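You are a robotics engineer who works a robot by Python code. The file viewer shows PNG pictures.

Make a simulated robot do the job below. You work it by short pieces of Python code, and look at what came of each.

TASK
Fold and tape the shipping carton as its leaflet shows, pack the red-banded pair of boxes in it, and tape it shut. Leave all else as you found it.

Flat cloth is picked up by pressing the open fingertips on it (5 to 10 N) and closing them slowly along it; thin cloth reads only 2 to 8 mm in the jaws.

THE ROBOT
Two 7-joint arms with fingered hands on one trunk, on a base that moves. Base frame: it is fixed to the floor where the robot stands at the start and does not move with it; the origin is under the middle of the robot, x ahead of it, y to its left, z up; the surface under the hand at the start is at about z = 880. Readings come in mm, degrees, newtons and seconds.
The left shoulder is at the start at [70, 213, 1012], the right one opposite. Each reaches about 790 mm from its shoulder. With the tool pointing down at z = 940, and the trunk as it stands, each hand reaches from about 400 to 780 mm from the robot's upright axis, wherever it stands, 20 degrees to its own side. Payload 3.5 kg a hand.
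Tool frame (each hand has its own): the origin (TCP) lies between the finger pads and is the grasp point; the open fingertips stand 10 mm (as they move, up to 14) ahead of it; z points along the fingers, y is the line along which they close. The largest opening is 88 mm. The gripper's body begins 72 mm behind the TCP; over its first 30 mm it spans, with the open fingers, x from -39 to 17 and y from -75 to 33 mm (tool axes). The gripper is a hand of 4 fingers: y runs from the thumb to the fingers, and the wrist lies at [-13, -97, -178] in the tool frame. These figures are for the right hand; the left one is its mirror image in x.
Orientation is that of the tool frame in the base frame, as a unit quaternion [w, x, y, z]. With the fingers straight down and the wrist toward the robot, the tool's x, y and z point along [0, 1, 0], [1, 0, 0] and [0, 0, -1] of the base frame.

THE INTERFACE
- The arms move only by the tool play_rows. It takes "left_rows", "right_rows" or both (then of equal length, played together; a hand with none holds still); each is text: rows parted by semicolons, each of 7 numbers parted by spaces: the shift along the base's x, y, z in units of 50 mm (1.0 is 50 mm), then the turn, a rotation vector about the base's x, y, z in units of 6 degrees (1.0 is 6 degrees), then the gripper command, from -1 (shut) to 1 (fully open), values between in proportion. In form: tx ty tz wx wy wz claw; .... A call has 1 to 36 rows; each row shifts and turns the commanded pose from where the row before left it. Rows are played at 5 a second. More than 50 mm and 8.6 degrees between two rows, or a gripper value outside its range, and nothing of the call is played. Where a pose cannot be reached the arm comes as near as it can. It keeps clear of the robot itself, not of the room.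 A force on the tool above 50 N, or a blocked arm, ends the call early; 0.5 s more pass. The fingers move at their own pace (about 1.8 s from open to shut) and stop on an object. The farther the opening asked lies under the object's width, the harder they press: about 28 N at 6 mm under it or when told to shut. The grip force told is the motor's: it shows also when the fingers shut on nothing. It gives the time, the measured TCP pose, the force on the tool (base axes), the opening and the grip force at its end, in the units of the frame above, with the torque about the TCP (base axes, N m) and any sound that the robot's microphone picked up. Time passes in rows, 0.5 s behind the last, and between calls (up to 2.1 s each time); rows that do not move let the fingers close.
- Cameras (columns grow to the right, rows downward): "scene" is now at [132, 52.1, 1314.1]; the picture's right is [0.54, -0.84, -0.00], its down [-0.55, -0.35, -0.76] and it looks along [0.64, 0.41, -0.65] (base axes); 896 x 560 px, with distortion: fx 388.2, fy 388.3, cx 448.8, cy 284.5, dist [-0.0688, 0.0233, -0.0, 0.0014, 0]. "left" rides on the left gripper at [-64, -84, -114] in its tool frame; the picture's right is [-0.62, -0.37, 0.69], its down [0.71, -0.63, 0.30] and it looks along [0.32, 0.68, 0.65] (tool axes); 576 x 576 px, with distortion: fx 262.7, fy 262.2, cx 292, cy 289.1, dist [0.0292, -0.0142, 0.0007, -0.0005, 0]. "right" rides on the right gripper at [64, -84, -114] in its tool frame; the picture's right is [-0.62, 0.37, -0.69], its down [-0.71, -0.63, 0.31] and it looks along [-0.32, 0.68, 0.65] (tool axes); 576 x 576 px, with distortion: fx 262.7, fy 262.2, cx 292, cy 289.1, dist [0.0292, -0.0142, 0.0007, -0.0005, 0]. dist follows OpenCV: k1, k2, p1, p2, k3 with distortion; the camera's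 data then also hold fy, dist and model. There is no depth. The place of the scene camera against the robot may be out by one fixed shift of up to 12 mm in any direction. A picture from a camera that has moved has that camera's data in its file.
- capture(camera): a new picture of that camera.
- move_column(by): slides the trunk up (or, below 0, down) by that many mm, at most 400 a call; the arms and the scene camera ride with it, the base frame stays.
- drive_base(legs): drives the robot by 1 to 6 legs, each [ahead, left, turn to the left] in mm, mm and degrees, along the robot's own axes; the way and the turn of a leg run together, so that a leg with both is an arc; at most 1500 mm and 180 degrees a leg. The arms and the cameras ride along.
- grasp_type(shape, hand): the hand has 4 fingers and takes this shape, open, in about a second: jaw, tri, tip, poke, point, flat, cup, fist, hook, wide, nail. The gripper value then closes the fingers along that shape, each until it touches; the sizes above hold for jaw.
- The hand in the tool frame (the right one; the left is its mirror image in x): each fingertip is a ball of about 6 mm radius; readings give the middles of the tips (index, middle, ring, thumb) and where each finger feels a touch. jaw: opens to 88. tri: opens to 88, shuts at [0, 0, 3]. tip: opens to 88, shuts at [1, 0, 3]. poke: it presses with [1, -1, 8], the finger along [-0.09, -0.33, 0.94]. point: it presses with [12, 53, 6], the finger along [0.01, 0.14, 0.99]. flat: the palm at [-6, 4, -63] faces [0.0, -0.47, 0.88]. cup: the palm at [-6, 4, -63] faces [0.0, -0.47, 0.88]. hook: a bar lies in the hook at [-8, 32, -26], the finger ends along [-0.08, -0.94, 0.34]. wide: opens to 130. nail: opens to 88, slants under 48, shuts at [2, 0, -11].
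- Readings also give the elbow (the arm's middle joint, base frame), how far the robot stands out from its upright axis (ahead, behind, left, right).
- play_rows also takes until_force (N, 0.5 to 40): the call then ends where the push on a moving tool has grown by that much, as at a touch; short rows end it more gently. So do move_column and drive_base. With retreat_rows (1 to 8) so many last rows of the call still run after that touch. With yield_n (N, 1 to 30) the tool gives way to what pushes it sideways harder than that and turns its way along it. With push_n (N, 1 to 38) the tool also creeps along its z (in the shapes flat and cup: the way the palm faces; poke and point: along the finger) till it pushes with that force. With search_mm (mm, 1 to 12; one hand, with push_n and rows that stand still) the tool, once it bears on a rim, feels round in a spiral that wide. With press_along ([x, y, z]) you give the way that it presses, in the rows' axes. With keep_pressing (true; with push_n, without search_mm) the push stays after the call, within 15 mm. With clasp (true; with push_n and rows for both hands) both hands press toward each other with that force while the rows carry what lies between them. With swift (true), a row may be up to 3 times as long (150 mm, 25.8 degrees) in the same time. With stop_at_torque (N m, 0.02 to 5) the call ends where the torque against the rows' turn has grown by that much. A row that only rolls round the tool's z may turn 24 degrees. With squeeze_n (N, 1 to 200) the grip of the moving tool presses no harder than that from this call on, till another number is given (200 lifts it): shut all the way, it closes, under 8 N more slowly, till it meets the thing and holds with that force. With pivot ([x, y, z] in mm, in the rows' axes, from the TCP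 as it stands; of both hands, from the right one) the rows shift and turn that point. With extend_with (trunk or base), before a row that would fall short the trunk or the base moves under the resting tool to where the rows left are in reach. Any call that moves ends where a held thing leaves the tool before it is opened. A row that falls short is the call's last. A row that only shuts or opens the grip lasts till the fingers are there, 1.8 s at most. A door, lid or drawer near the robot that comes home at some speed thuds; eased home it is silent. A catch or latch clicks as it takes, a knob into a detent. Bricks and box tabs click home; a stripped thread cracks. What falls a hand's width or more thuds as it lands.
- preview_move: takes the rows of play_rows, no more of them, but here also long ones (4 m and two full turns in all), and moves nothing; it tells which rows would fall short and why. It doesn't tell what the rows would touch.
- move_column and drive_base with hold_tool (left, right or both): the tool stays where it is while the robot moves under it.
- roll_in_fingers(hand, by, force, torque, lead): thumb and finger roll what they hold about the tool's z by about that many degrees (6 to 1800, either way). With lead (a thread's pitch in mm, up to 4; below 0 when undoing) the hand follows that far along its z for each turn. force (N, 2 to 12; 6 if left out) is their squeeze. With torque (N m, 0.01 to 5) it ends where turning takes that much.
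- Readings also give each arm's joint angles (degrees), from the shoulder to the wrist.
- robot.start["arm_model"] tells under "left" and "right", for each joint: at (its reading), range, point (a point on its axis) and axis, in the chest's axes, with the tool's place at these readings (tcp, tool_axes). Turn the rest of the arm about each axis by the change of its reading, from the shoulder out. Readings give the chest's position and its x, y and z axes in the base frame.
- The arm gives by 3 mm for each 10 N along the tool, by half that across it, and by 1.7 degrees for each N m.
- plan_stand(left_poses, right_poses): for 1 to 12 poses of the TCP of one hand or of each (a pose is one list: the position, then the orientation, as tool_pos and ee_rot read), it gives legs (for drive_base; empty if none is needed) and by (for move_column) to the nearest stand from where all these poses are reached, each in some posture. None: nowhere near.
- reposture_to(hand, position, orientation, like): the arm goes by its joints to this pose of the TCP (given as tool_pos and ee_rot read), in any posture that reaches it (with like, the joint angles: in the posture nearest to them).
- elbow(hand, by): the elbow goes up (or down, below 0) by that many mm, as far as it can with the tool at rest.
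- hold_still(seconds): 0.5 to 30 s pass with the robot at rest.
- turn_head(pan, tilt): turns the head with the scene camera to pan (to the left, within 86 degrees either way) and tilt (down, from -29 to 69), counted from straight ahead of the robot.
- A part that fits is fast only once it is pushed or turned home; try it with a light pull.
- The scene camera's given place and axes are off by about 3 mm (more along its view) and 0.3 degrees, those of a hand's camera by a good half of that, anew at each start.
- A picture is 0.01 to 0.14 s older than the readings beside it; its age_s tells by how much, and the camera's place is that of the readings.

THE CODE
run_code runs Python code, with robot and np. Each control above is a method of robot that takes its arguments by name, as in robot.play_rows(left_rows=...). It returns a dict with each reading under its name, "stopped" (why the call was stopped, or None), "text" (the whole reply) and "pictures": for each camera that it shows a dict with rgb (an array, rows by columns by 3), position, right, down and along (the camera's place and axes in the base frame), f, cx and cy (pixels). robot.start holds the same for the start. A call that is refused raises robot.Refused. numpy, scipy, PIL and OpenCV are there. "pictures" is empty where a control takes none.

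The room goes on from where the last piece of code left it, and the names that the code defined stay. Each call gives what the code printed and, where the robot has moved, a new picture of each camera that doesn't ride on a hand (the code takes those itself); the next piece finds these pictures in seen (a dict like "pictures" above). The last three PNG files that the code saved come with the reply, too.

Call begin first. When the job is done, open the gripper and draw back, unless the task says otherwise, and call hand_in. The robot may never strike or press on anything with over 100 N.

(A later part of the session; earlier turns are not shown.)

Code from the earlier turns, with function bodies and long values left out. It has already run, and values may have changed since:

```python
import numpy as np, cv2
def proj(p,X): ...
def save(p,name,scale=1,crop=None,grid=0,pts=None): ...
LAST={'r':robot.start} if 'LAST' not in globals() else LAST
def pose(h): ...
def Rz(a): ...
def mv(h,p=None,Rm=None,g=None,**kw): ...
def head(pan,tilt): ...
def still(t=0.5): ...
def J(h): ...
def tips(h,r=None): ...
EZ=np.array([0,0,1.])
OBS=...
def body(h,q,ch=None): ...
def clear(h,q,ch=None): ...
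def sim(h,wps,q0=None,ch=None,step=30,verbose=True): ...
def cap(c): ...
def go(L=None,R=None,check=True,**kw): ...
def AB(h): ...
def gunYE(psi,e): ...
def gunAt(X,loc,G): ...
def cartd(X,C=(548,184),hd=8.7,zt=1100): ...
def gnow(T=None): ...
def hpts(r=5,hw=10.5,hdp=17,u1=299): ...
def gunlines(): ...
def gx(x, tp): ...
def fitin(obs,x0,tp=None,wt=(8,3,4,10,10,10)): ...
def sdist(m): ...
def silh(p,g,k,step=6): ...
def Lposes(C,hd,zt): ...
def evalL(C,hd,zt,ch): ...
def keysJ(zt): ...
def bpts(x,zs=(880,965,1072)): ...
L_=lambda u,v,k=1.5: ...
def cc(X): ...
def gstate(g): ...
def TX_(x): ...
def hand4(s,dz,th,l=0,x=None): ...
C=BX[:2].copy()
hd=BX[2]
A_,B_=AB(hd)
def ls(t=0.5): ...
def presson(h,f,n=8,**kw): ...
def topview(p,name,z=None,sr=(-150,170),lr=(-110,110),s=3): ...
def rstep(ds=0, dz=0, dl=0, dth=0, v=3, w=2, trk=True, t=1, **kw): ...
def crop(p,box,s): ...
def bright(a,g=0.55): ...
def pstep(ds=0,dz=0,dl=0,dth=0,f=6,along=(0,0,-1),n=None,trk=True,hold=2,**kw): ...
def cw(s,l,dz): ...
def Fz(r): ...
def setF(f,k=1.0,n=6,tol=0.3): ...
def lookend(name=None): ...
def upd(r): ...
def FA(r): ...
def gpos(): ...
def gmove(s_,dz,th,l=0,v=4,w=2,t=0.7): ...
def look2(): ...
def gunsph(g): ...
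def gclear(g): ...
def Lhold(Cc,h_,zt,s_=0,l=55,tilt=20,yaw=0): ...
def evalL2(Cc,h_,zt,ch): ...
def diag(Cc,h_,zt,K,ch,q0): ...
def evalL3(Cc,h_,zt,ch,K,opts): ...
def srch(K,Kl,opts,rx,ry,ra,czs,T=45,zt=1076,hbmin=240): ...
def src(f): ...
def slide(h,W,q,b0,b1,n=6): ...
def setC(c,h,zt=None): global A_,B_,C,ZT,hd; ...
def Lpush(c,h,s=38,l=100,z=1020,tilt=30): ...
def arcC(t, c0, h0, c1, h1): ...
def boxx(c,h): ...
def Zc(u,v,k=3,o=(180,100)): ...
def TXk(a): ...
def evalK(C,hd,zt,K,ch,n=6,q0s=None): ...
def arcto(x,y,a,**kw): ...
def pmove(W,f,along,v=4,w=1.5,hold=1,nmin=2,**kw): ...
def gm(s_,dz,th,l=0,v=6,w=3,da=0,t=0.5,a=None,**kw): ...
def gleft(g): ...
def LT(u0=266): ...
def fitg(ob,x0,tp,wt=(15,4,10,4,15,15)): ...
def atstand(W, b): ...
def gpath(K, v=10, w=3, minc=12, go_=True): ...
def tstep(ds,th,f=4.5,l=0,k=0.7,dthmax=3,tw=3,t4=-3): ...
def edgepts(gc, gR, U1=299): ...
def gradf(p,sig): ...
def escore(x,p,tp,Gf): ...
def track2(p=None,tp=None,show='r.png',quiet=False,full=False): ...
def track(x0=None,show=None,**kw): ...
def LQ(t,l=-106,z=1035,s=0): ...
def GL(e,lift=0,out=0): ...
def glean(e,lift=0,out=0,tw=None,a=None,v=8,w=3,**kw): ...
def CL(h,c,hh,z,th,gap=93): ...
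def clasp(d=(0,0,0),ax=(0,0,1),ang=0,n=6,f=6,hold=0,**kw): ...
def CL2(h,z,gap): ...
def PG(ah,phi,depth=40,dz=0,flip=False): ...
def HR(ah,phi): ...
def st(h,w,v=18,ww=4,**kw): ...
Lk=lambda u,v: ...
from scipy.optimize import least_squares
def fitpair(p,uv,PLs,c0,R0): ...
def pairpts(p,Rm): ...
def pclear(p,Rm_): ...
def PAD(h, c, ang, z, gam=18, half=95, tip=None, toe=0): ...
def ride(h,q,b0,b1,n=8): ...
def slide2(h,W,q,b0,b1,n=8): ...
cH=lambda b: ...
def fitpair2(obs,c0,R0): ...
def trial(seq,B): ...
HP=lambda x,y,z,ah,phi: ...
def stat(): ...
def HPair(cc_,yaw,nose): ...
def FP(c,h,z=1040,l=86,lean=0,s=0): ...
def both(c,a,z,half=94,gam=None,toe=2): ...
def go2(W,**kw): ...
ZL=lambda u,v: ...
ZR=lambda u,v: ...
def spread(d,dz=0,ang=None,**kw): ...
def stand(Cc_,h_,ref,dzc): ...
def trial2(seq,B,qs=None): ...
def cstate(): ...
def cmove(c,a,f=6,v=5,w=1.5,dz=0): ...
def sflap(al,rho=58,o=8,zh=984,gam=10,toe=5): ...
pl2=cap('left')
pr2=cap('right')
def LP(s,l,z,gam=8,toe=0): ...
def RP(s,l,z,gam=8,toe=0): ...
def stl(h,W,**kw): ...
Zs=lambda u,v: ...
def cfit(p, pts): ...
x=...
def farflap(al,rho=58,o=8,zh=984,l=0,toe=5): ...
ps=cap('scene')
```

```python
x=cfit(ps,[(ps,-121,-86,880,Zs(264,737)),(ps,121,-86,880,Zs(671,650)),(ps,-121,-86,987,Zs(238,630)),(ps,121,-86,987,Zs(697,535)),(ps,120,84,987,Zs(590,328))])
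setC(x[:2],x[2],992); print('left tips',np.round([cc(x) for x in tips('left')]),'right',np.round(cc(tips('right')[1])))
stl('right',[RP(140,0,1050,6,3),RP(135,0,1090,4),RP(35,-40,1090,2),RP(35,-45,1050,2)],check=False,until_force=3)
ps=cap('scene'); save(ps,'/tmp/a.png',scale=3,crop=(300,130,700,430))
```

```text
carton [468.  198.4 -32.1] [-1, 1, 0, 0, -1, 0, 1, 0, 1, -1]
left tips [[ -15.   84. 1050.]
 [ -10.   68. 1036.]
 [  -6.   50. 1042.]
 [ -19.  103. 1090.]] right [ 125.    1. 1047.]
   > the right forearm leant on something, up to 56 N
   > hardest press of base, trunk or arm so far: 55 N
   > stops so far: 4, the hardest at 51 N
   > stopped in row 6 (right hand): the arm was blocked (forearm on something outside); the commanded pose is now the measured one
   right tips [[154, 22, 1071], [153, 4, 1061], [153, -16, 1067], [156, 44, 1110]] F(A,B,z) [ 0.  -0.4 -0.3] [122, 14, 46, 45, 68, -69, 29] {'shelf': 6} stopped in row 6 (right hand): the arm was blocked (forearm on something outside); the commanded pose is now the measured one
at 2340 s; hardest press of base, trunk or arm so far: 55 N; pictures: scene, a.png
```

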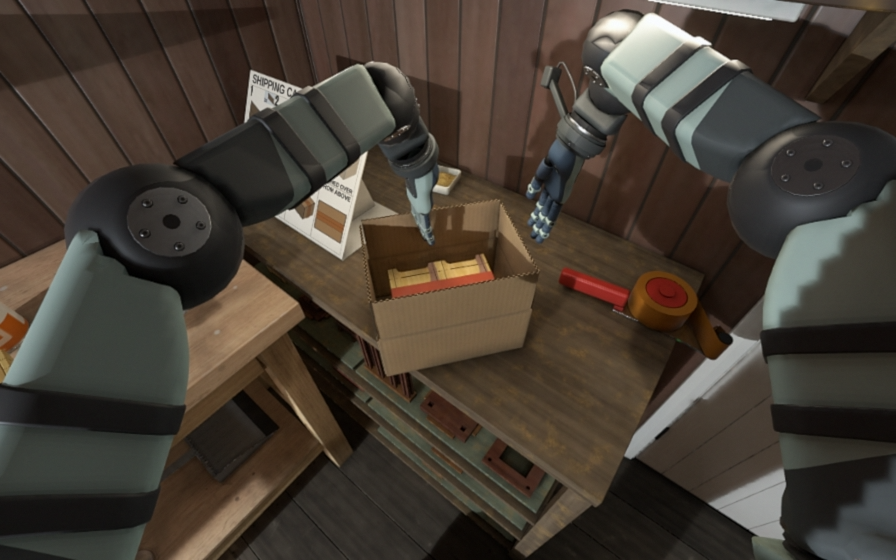

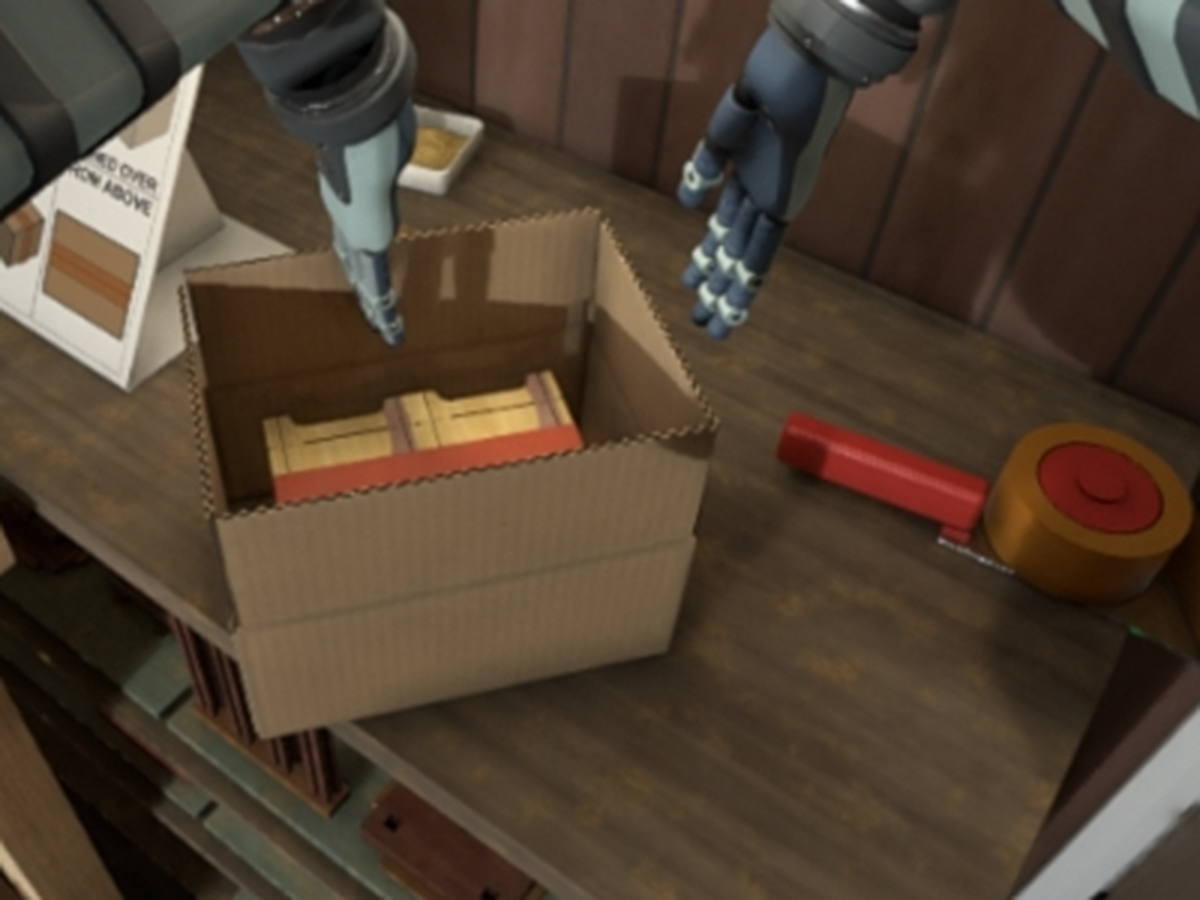

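```python
p0,R0=pose('right'); X,rr=body('right',J('right')); print(np.round(X[:8]),rr[:8])
r=mv('right',p0-EZ*25,R0,v=8,quiet=True,check=False)
o=OBS['shelf']; OBS['shelf']=(o[0],o[1],(0,-130,-14),o[3]); print({k:round(v) for k,v in clear('right',J('right')).items() if v<70})
q=J('right')
for W in [RP(152,-10,1030,15),RP(150,-125,1030,20),RP(30,-130,1030,20),RP(20,-125,1088,20,-6),RP(20,-45,1088,20,-6),RP(20,-45,1050,12,-6),RP(20,-90,1042,12,-6)]: q,*_=sim('right',[W],q0=q)
head(-5,10); save(cap('scene'),'/tmp/a.png',scale=1.3); head(-5,48)
```

```text
[[ 354. -231. 1240.]
 [ 417. -184. 1281.]
 [ 480. -136. 1323.]
 [ 510.  -77. 1329.]
 [ 541.  -18. 1336.]
 [ 582.   61. 1346.]
 [ 637.   69. 1299.]
 [ 619.   85. 1250.]] [58 58 58 48 48 48 45 42]
{'shelf': 11}
 sim right: err 0 margin 15 q [118, 37, 72, 78, 65, -35, 38] elb [ 538. -228. 1294.] {'shelf': 10}
 sim right: err 0 margin 21 q [127, 61, 73, 119, 61, -24, 54] elb [ 546. -353. 1278.] {'shelf': 21}
 sim right: err 0 margin 19 q [125, 43, 76, 125, 53, -15, 77] elb [ 537. -271. 1315.] {'shelf': 16}
 sim right: err 0 margin 22 q [134, 34, 79, 119, 59, -23, 82] elb [ 505. -249. 1362.] {'shelf': -2}
 sim right: err 0 margin 25 q [131, 25, 72, 98, 56, -26, 70] elb [ 491. -201. 1361.] {'shelf': 0}
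 sim right: err 0 margin 28 q [127, 21, 67, 91, 56, -33, 68] elb [ 487. -174. 1349.] {'shelf': 10}
 sim right: err 0 margin 29 q [129, 27, 70, 105, 55, -28, 75] elb [ 500. -204. 1351.] {'shelf': 4}
at 2345 s; hardest press of base, trunk or arm so far: 55 N; pictures: scene, a.png
```

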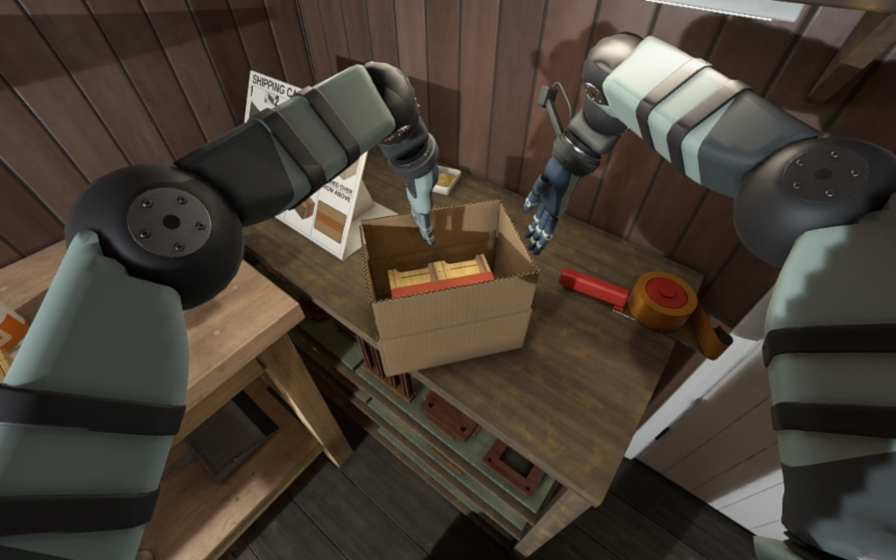

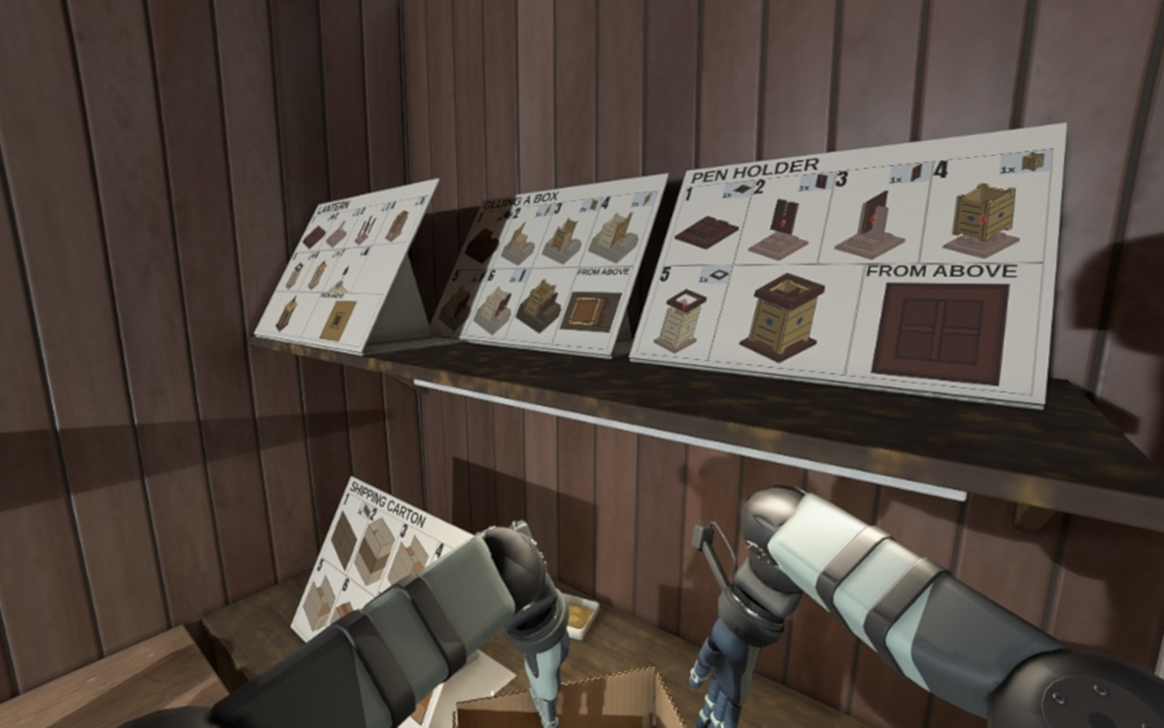

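```python
def farflap(al,rho=58,o=8,zh=984,l=0,toe=8,gam=26):
    a=np.radians(al); return RP(120-(rho*np.sin(a)-o*np.cos(a)),l,zh+rho*np.cos(a)+o*np.sin(a),gam,toe)
def nearflap(al,rho=58,o=8,zh=984,l=0,toe=8,gam=15):
    a=np.radians(al); return LP(-120+(rho*np.sin(a)-o*np.cos(a)),l,zh+rho*np.cos(a)+o*np.sin(a),gam,toe)
q=J('right')
for al in (-15,0,10,30,60,90): q,*_=sim('right',[farflap(al,l=10)],q0=q); X,rr=body('right',q); print('     top',np.round(X[5]),np.round(X[2]))
save(cap('right'),'/tmp/b.png',scale=1.6)
```

```text
sim right: err 0 margin 16 q [113, 46, 78, 86, 54, -30, 36] elb [ 555. -268. 1265.] {'shelf': 13}
     top [ 596.  -51. 1295.] [ 555. -268. 1265.]
 sim right: err 0 margin 31 q [113, 45, 78, 87, 53, -29, 39] elb [ 554. -264. 1269.] {'shelf': 40}
     top [ 585.  -44. 1298.] [ 554. -264. 1269.]
 sim right: err 0 margin 32 q [114, 45, 78, 88, 52, -28, 41] elb [ 553. -260. 1271.] {'shelf': 40}
     top [ 577.  -40. 1298.] [ 553. -260. 1271.]
 sim right: err 0 margin 33 q [113, 43, 78, 90, 51, -26, 44] elb [ 552. -252. 1271.] {'shelf': 44}
     top [ 563.  -30. 1294.] [ 552. -252. 1271.]
 sim right: err 0 margin 35 q [111, 41, 77, 93, 48, -22, 47] elb [ 551. -241. 1266.] {'shelf': 53}
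     top [ 548.  -18. 1276.] [ 551. -241. 1266.]
 sim right: err 0 margin 38 q [109, 40, 75, 94, 44, -19, 47] elb [ 553. -235. 1255.] {'shelf': 68}
     top [ 542.  -11. 1249.] [ 553. -235. 1255.]
at 2345 s; hardest press of base, trunk or arm so far: 55 N; pictures: b.png
```

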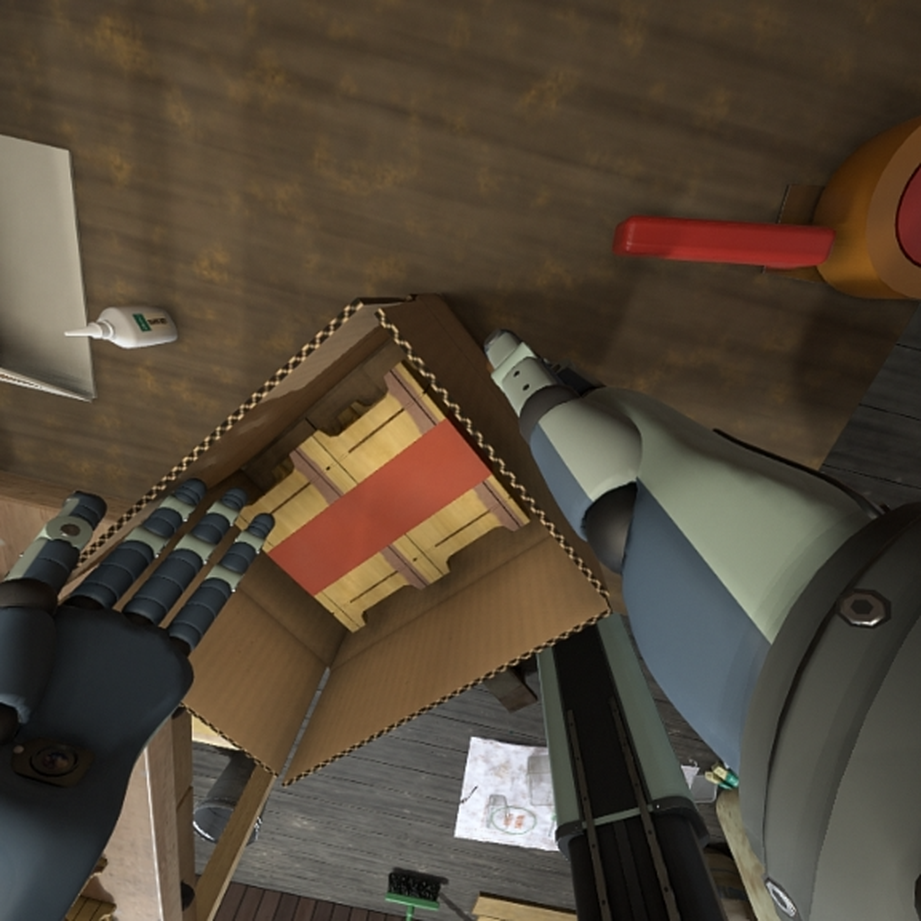

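```python
stl('right',[farflap(-14,l=8)])
stl('right',[farflap(0,l=8),farflap(7,l=8)],v=3,until_force=3)
stl('left',[LP(-12,45,1040),LP(-20,30,1092),LP(-150,0,1092,12,6),nearflap(-18)],until_force=3)
ps=cap('scene'); save(ps,'/tmp/a.png',scale=3,crop=(300,130,700,430)); save(cap('left'),'/tmp/b.png',scale=1.8)
```

```text
right tips [[144, 19, 1054], [143, 6, 1038], [144, -14, 1036], [151, 25, 1098]] F(A,B,z) [-0.3 -0.2 -0.5] [113, 48, 78, 88, 54, -29, 37] {} None
   right tips [[122, 21, 1059], [123, 9, 1044], [122, -12, 1042], [130, 27, 1104]] F(A,B,z) [ 1.9 -0.1 -0.7] [113, 45, 79, 89, 54, -28, 40] {'shelf': 38} None
   left tips [[-148, 17, 1049], [-145, 1, 1035], [-147, -19, 1039], [-152, 30, 1092]] F(A,B,z) [ 0.2 -0.2 -0.4] [132, 37, 56, 103, 36, -23, 83] {} None
at 2363 s; hardest press of base, trunk or arm so far: 55 N; pictures: scene, a.png, b.png
```

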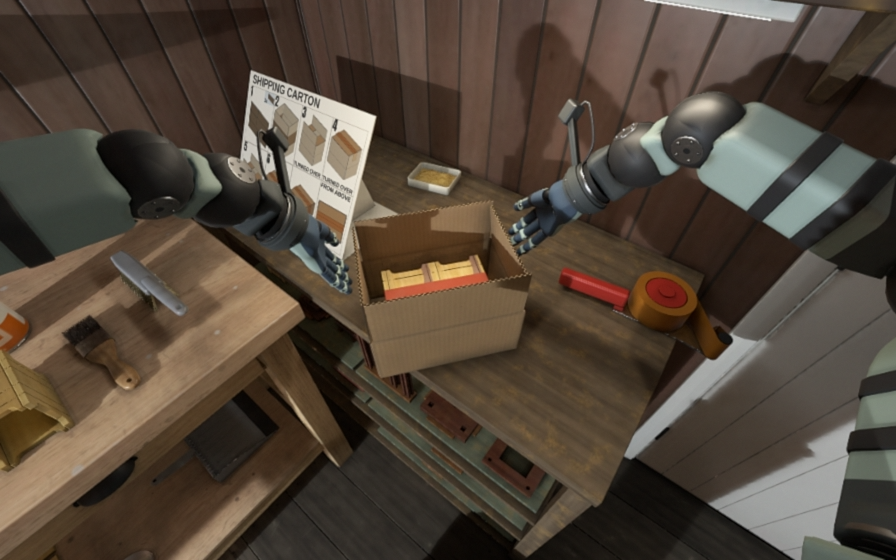

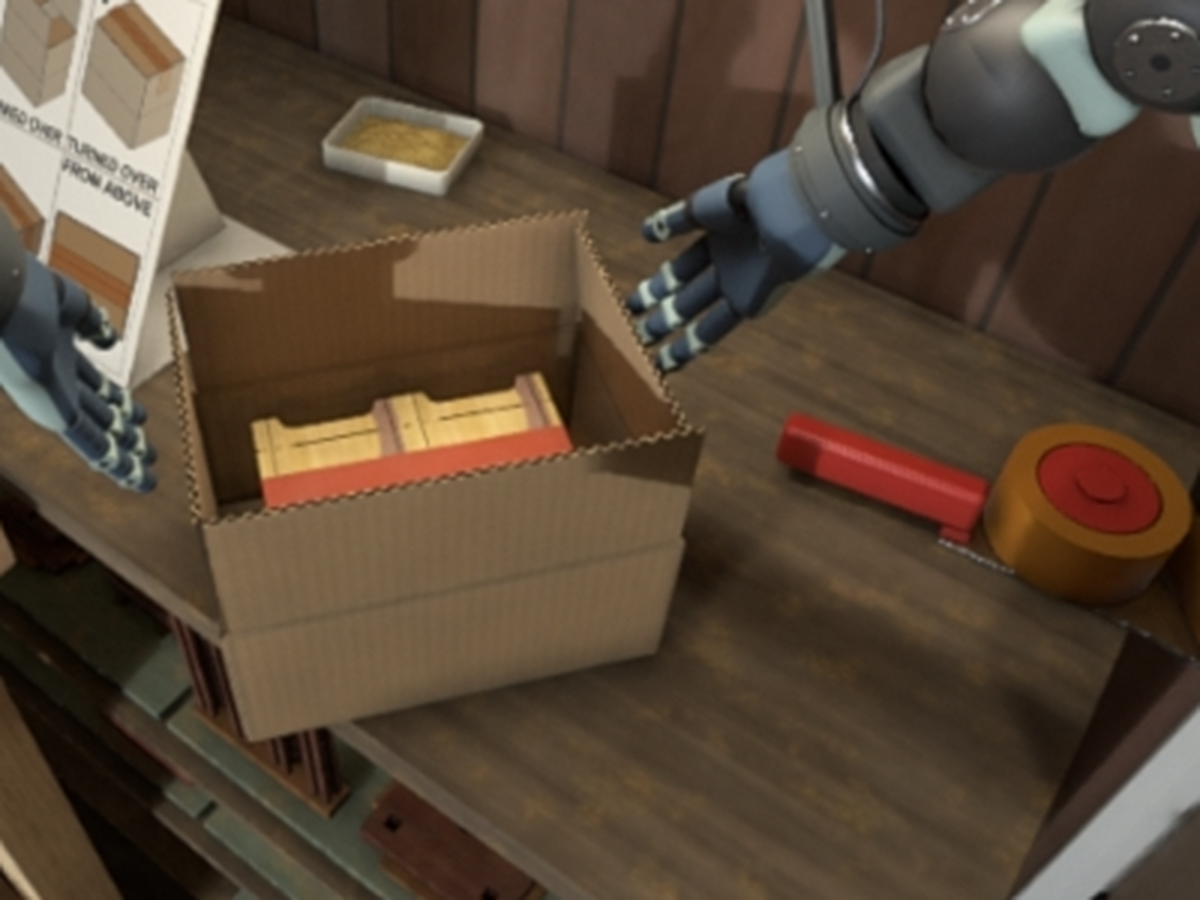

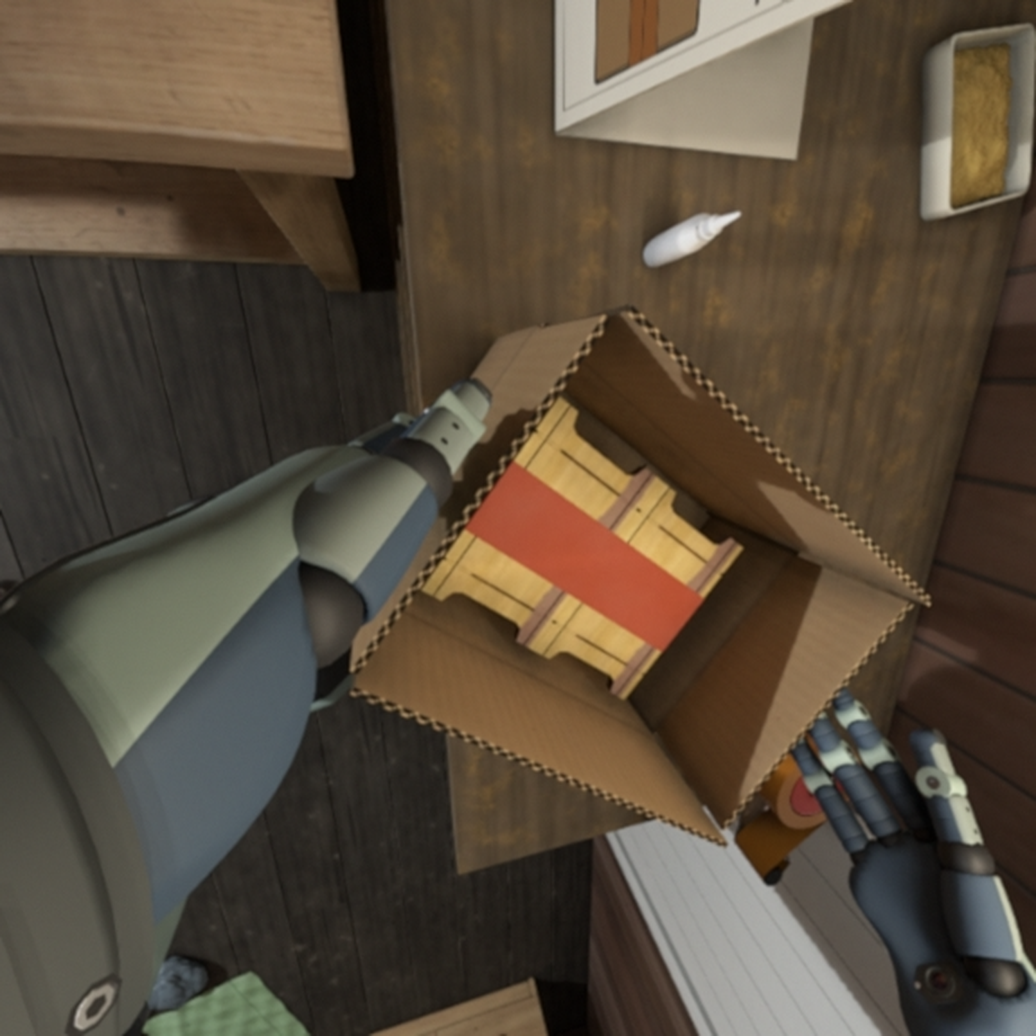

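```python
x=cfit(ps,[(ps,-121,-86,880,Zs(248,741)),(ps,121,-86,880,Zs(658,652)),(ps,-121,-86,987,Zs(222,636)),(ps,121,-86,987,Zs(683,539))])
setC(x[:2],x[2],992); print(np.round(cc(tips('right')[1])),np.round(cc(tips('left')[1])))
stl('left',[nearflap(0),nearflap(5)],v=3,until_force=4)
def fold2(als,lim=6,v=4):
    r=go(L=[nearflap(a_) for a_ in als],R=[farflap(a_,l=8) for a_ in als],v=v,w=3,quiet=True,until_force=lim); s_=LAST['r']['stopped']; r=still()
    for h in ('left','right'): F=np.array(r[h+'_mean force']); print('  ',h,np.round(cc(tips(h)[1])),np.round([F@A_,F@B_,F[2]],1),{k:round(v) for k,v in clear(h,J(h)).items() if v<40})
    return s_
s_=fold2((12,22,35))
if not s_: s_=fold2((48,60))
ps=cap('scene'); save(ps,'/tmp/a.png',scale=3,crop=(300,130,700,430)); save(cap('left'),'/tmp/b.png',scale=1.4)
```

```text
carton [462.6 202.  -32.1] [0, 1, 0, 0, -1, 0, 1, 0]
[ 126.    8. 1043.] [-139.    1. 1035.]
   left tips [[-126, 15, 1055], [-126, 0, 1039], [-126, -21, 1043], [-131, 29, 1098]] F(A,B,z) [-0.9  0.2 -0.2] [131, 35, 57, 102, 36, -23, 84] {} None
   left [ -95.   -2. 1035.] [-5.3 -0.3 -0.2] {}
   right [  97.    9. 1036.] [5.4 0.5 1.4] {}
   left [ -69.    1. 1024.] [-3.5  0.5  2.7] {}
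   right [  71.    7. 1022.] [3.5 0.5 3.2] {}
at 2371 s; hardest press of base, trunk or arm so far: 55 N; pictures: scene, a.png, b.png
```

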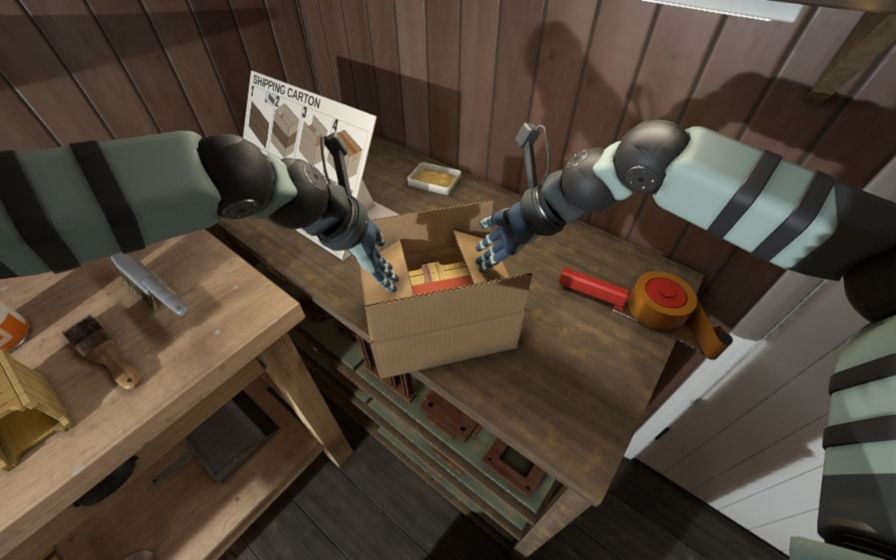

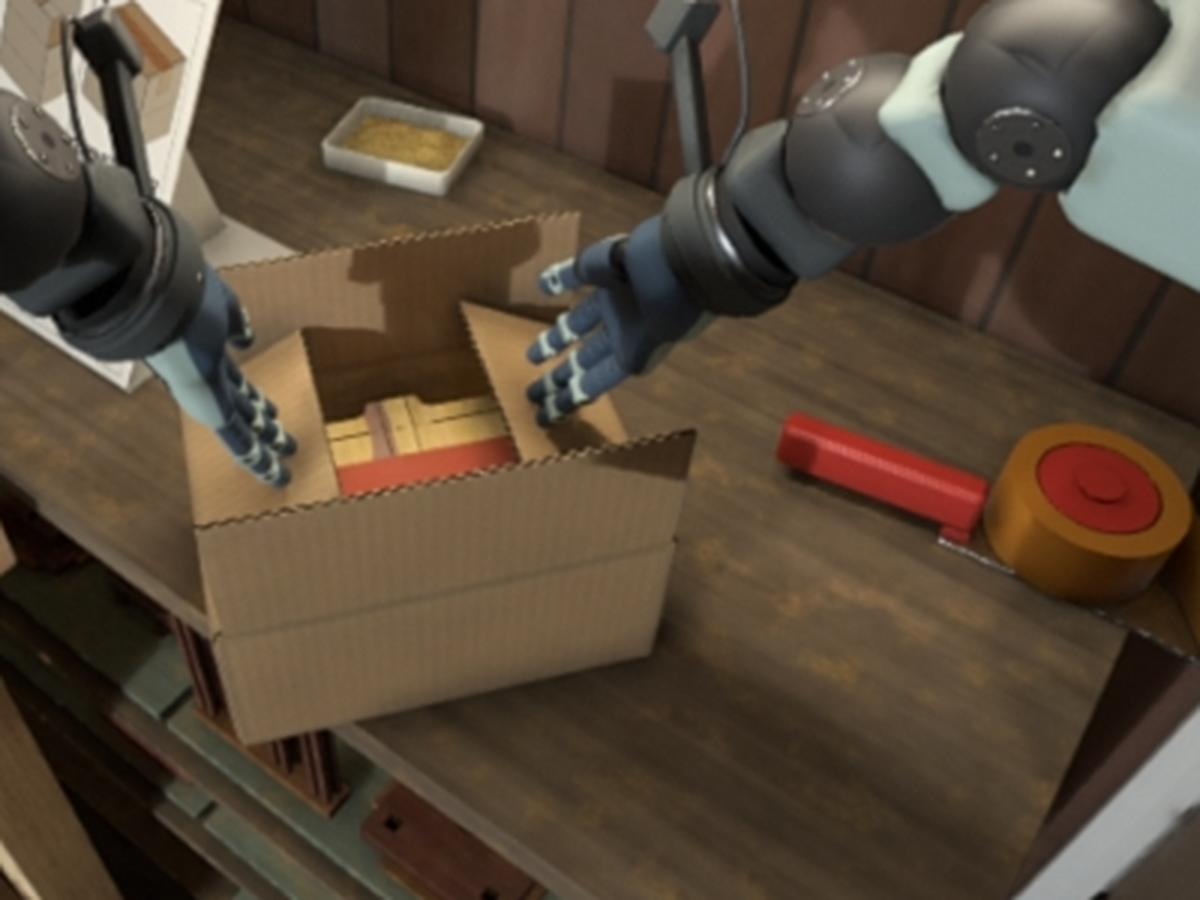

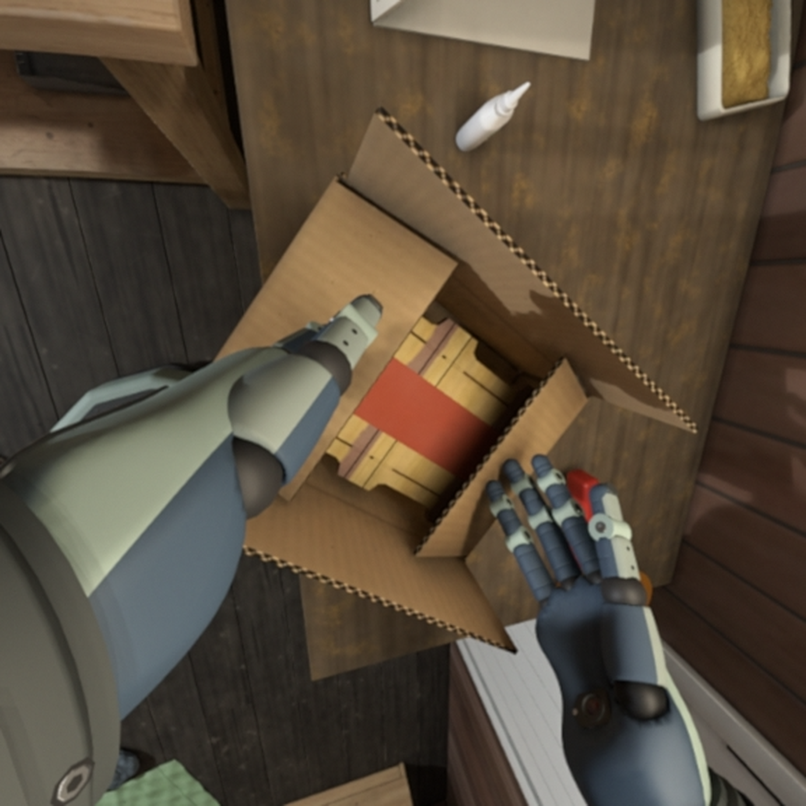

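```python
s_=fold2((72,82,90),lim=5)
s_=fold2((94,99),lim=4,v=1.5)
ps=cap('scene'); save(ps,'/tmp/a.png',scale=3,crop=(300,130,700,430)); save(cap('left'),'/tmp/b.png',scale=1.4)
```

```text
left [-59.   0. 991.] [-0.2  1.   3.1] {}
   right [ 58.   7. 990.] [ 1.1 -0.3  3.2] {}
   > left_touch: [-, [13.8, 95.3, -15.9], -, -]
   > right_touch: [-, [-13.7, 95.7, -13.8], -, -]
   > hardest press of base, trunk or arm so far: 55 N
   > stops so far: 4, the hardest at 51 N
   > stopped in row 5 (left hand): the force on the tool changed by as much as was asked; the commanded pose now lies on the row's line, as far along as the tool got
   left [-63.  -1. 990.] [0.9 0.1 2.9] {}
   right [ 59.   8. 990.] [-1.3 -0.6  2.2] {}
at 2376 s; hardest press of base, trunk or arm so far: 55 N; pictures: scene, a.png, b.png
```

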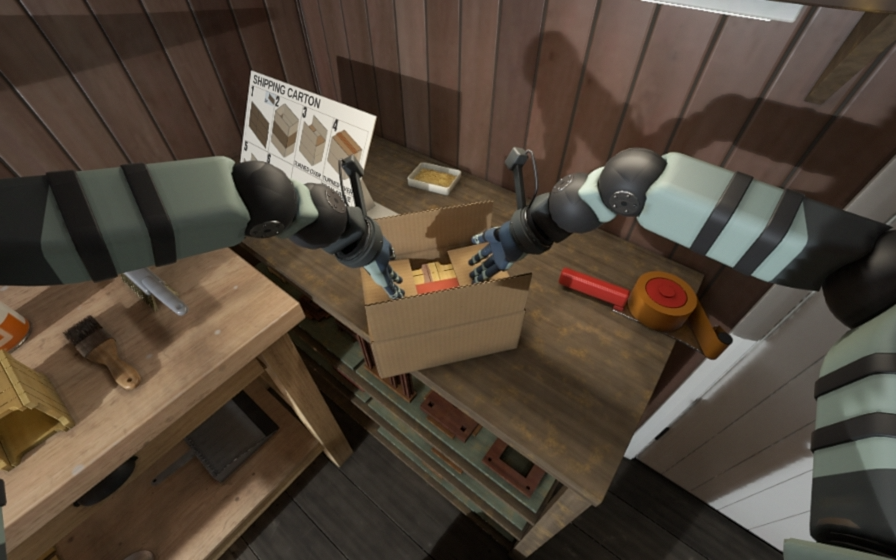

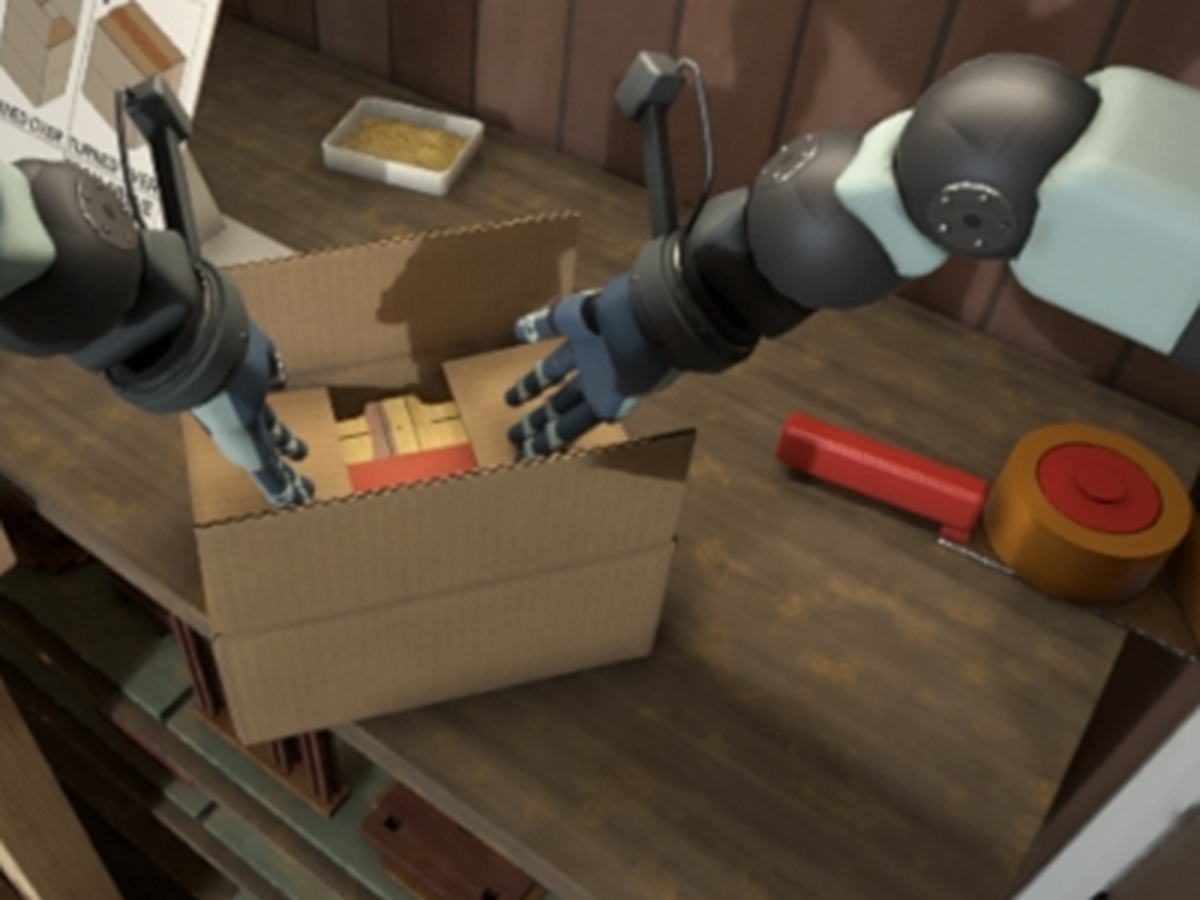

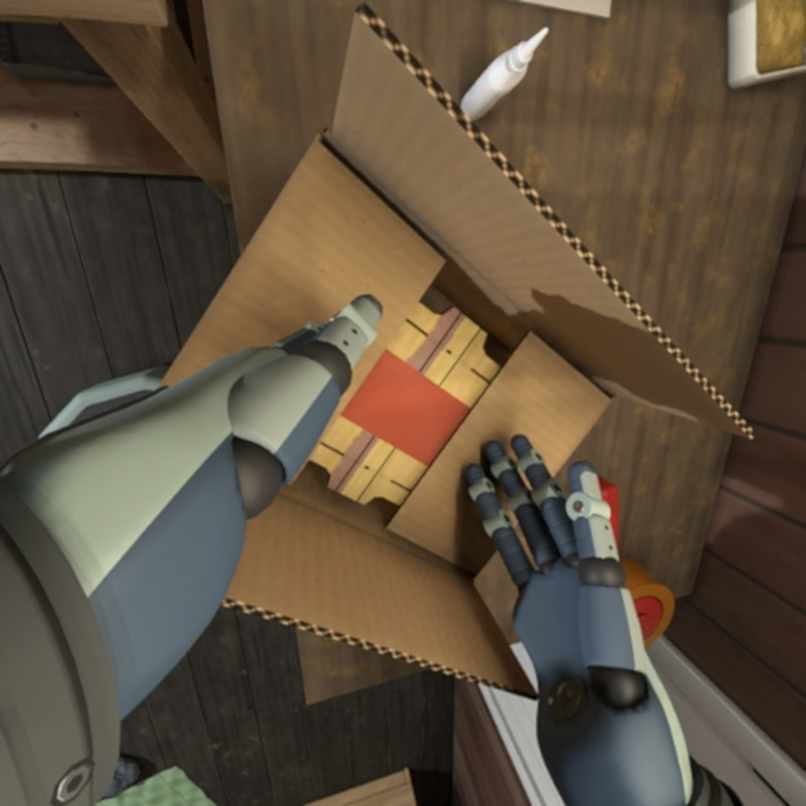

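```python
def rigid(W,c0,h0,c1,h1):
    Rr=Rz(h1-h0); return np.r_[c1,0]+Rr@(W[0]-np.r_[c0,0]),Rr@W[1]
c0,h0=C.copy(),hd; WL,WR=pose('left'),pose('right'); ts=np.linspace(0,1,5)[1:]
Ls=[rigid(WL,c0,h0,*arcC(t_,c0,h0,(492,160),-22)) for t_ in ts]; Rs=[rigid(WR,c0,h0,*arcC(t_,c0,h0,(492,160),-22)) for t_ in ts]
r=go(L=Ls,R=Rs,v=3,w=1,quiet=True,push_n=5,press_along=[0,0,-1]); r=still()
print(r['left_mean force'],r['right_mean force'],np.round(tips('left')[1]),np.round(tips('right')[1]))
ps=cap('scene'); save(ps,'/tmp/a.png',scale=3,crop=(300,130,700,430)); save(cap('left'),'/tmp/b.png',scale=1.4)
```

```text
[-0.76, 2.66, 5.86] [-3.09, 1.63, 8.18] [432. 187. 983.] [551. 146. 992.]
at 2381 s; hardest press of base, trunk or arm so far: 55 N; pictures: scene, a.png, b.png
```

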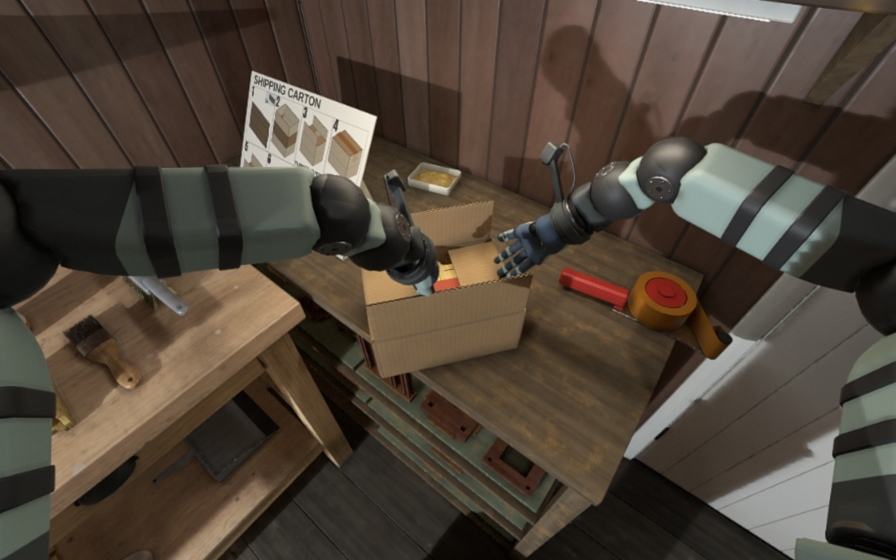

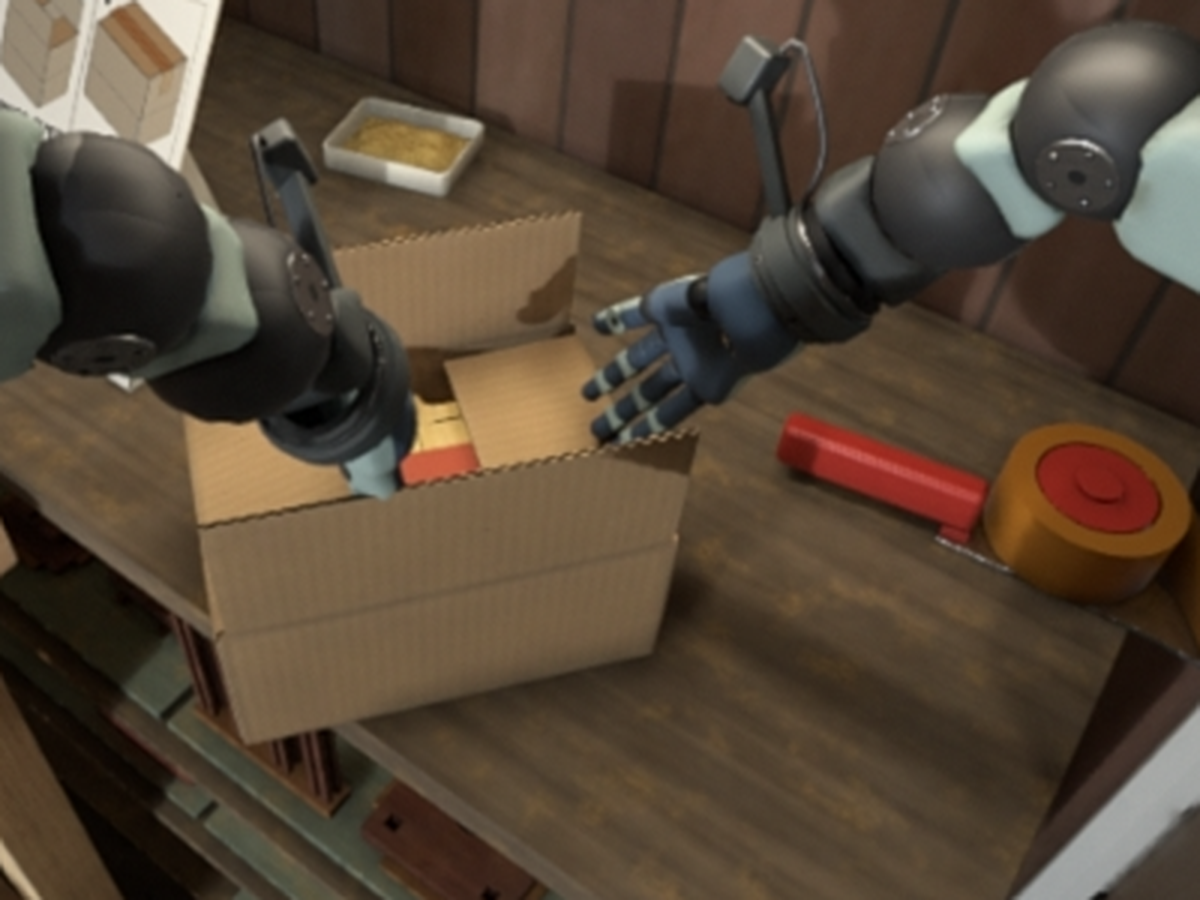

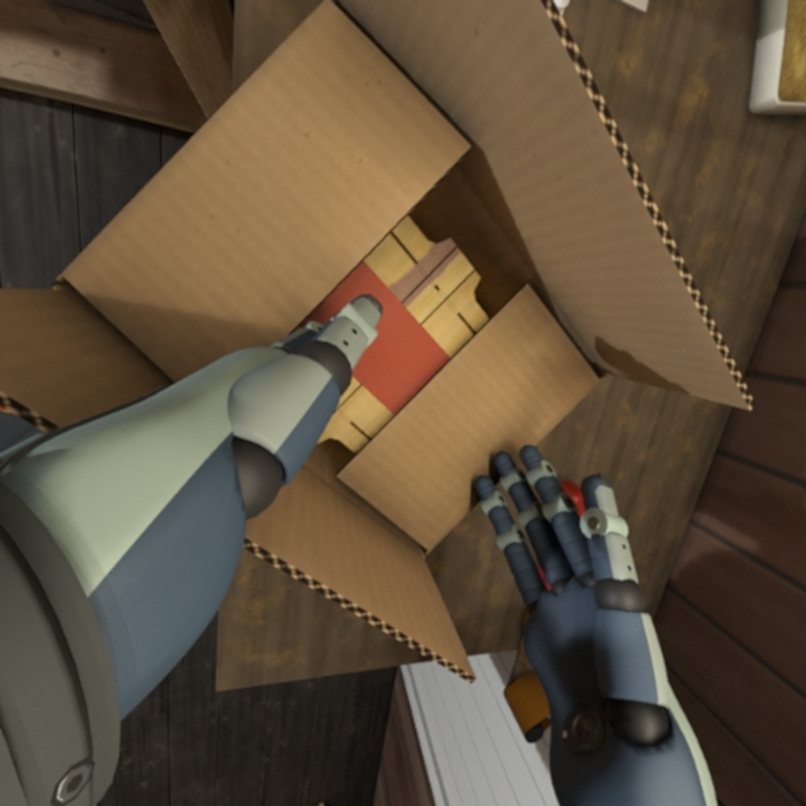

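```python
pL=cc(tips('left')[1]); pR_=cc(tips('right')[1]); print(pL,pR_)
WL=pose('left'); stl('left',[(WL[0]+EZ*40+A_*4,WL[1]),LP(-20,-5,1075,12,3)],v=8,until_force=5)
WR=pose('right'); stl('right',[(WR[0]+EZ*22+A_*6,WR[1]),RP(142,0,1010,22,4),RP(140,0,942,20,3)],v=8,until_force=5)
stl('left',[LP(-145,0,1072,14,3),LP(-140,0,942,20,3)],v=14,until_force=4)
ps=cap('scene'); save(ps,'/tmp/a.png',scale=3,crop=(300,130,700,430))
```

```text
[-18.  -29.2 983.4] [105.1  -0.4 991.7]
   left tips [[-18, 8, 1085], [-16, -8, 1072], [-17, -28, 1077], [-20, 25, 1127]] F(A,B,z) [-0.1  0.2 -0. ] [130, 12, 62, 82, 41, -32, 95] {} None
   right tips [[141, 18, 953], [138, 5, 938], [139, -16, 941], [146, 29, 997]] F(A,B,z) [0.3 0.1 0.1] [106, 42, 70, 86, 48, -24, 39] {} None
   left tips [[-143, 15, 958], [-141, 0, 943], [-142, -20, 945], [-144, 25, 1002]] F(A,B,z) [-0.2  0.1  0.1] [124, 33, 49, 109, 31, -4, 82] {} None
at 2405 s; hardest press of base, trunk or arm so far: 55 N; pictures: scene, a.png
```

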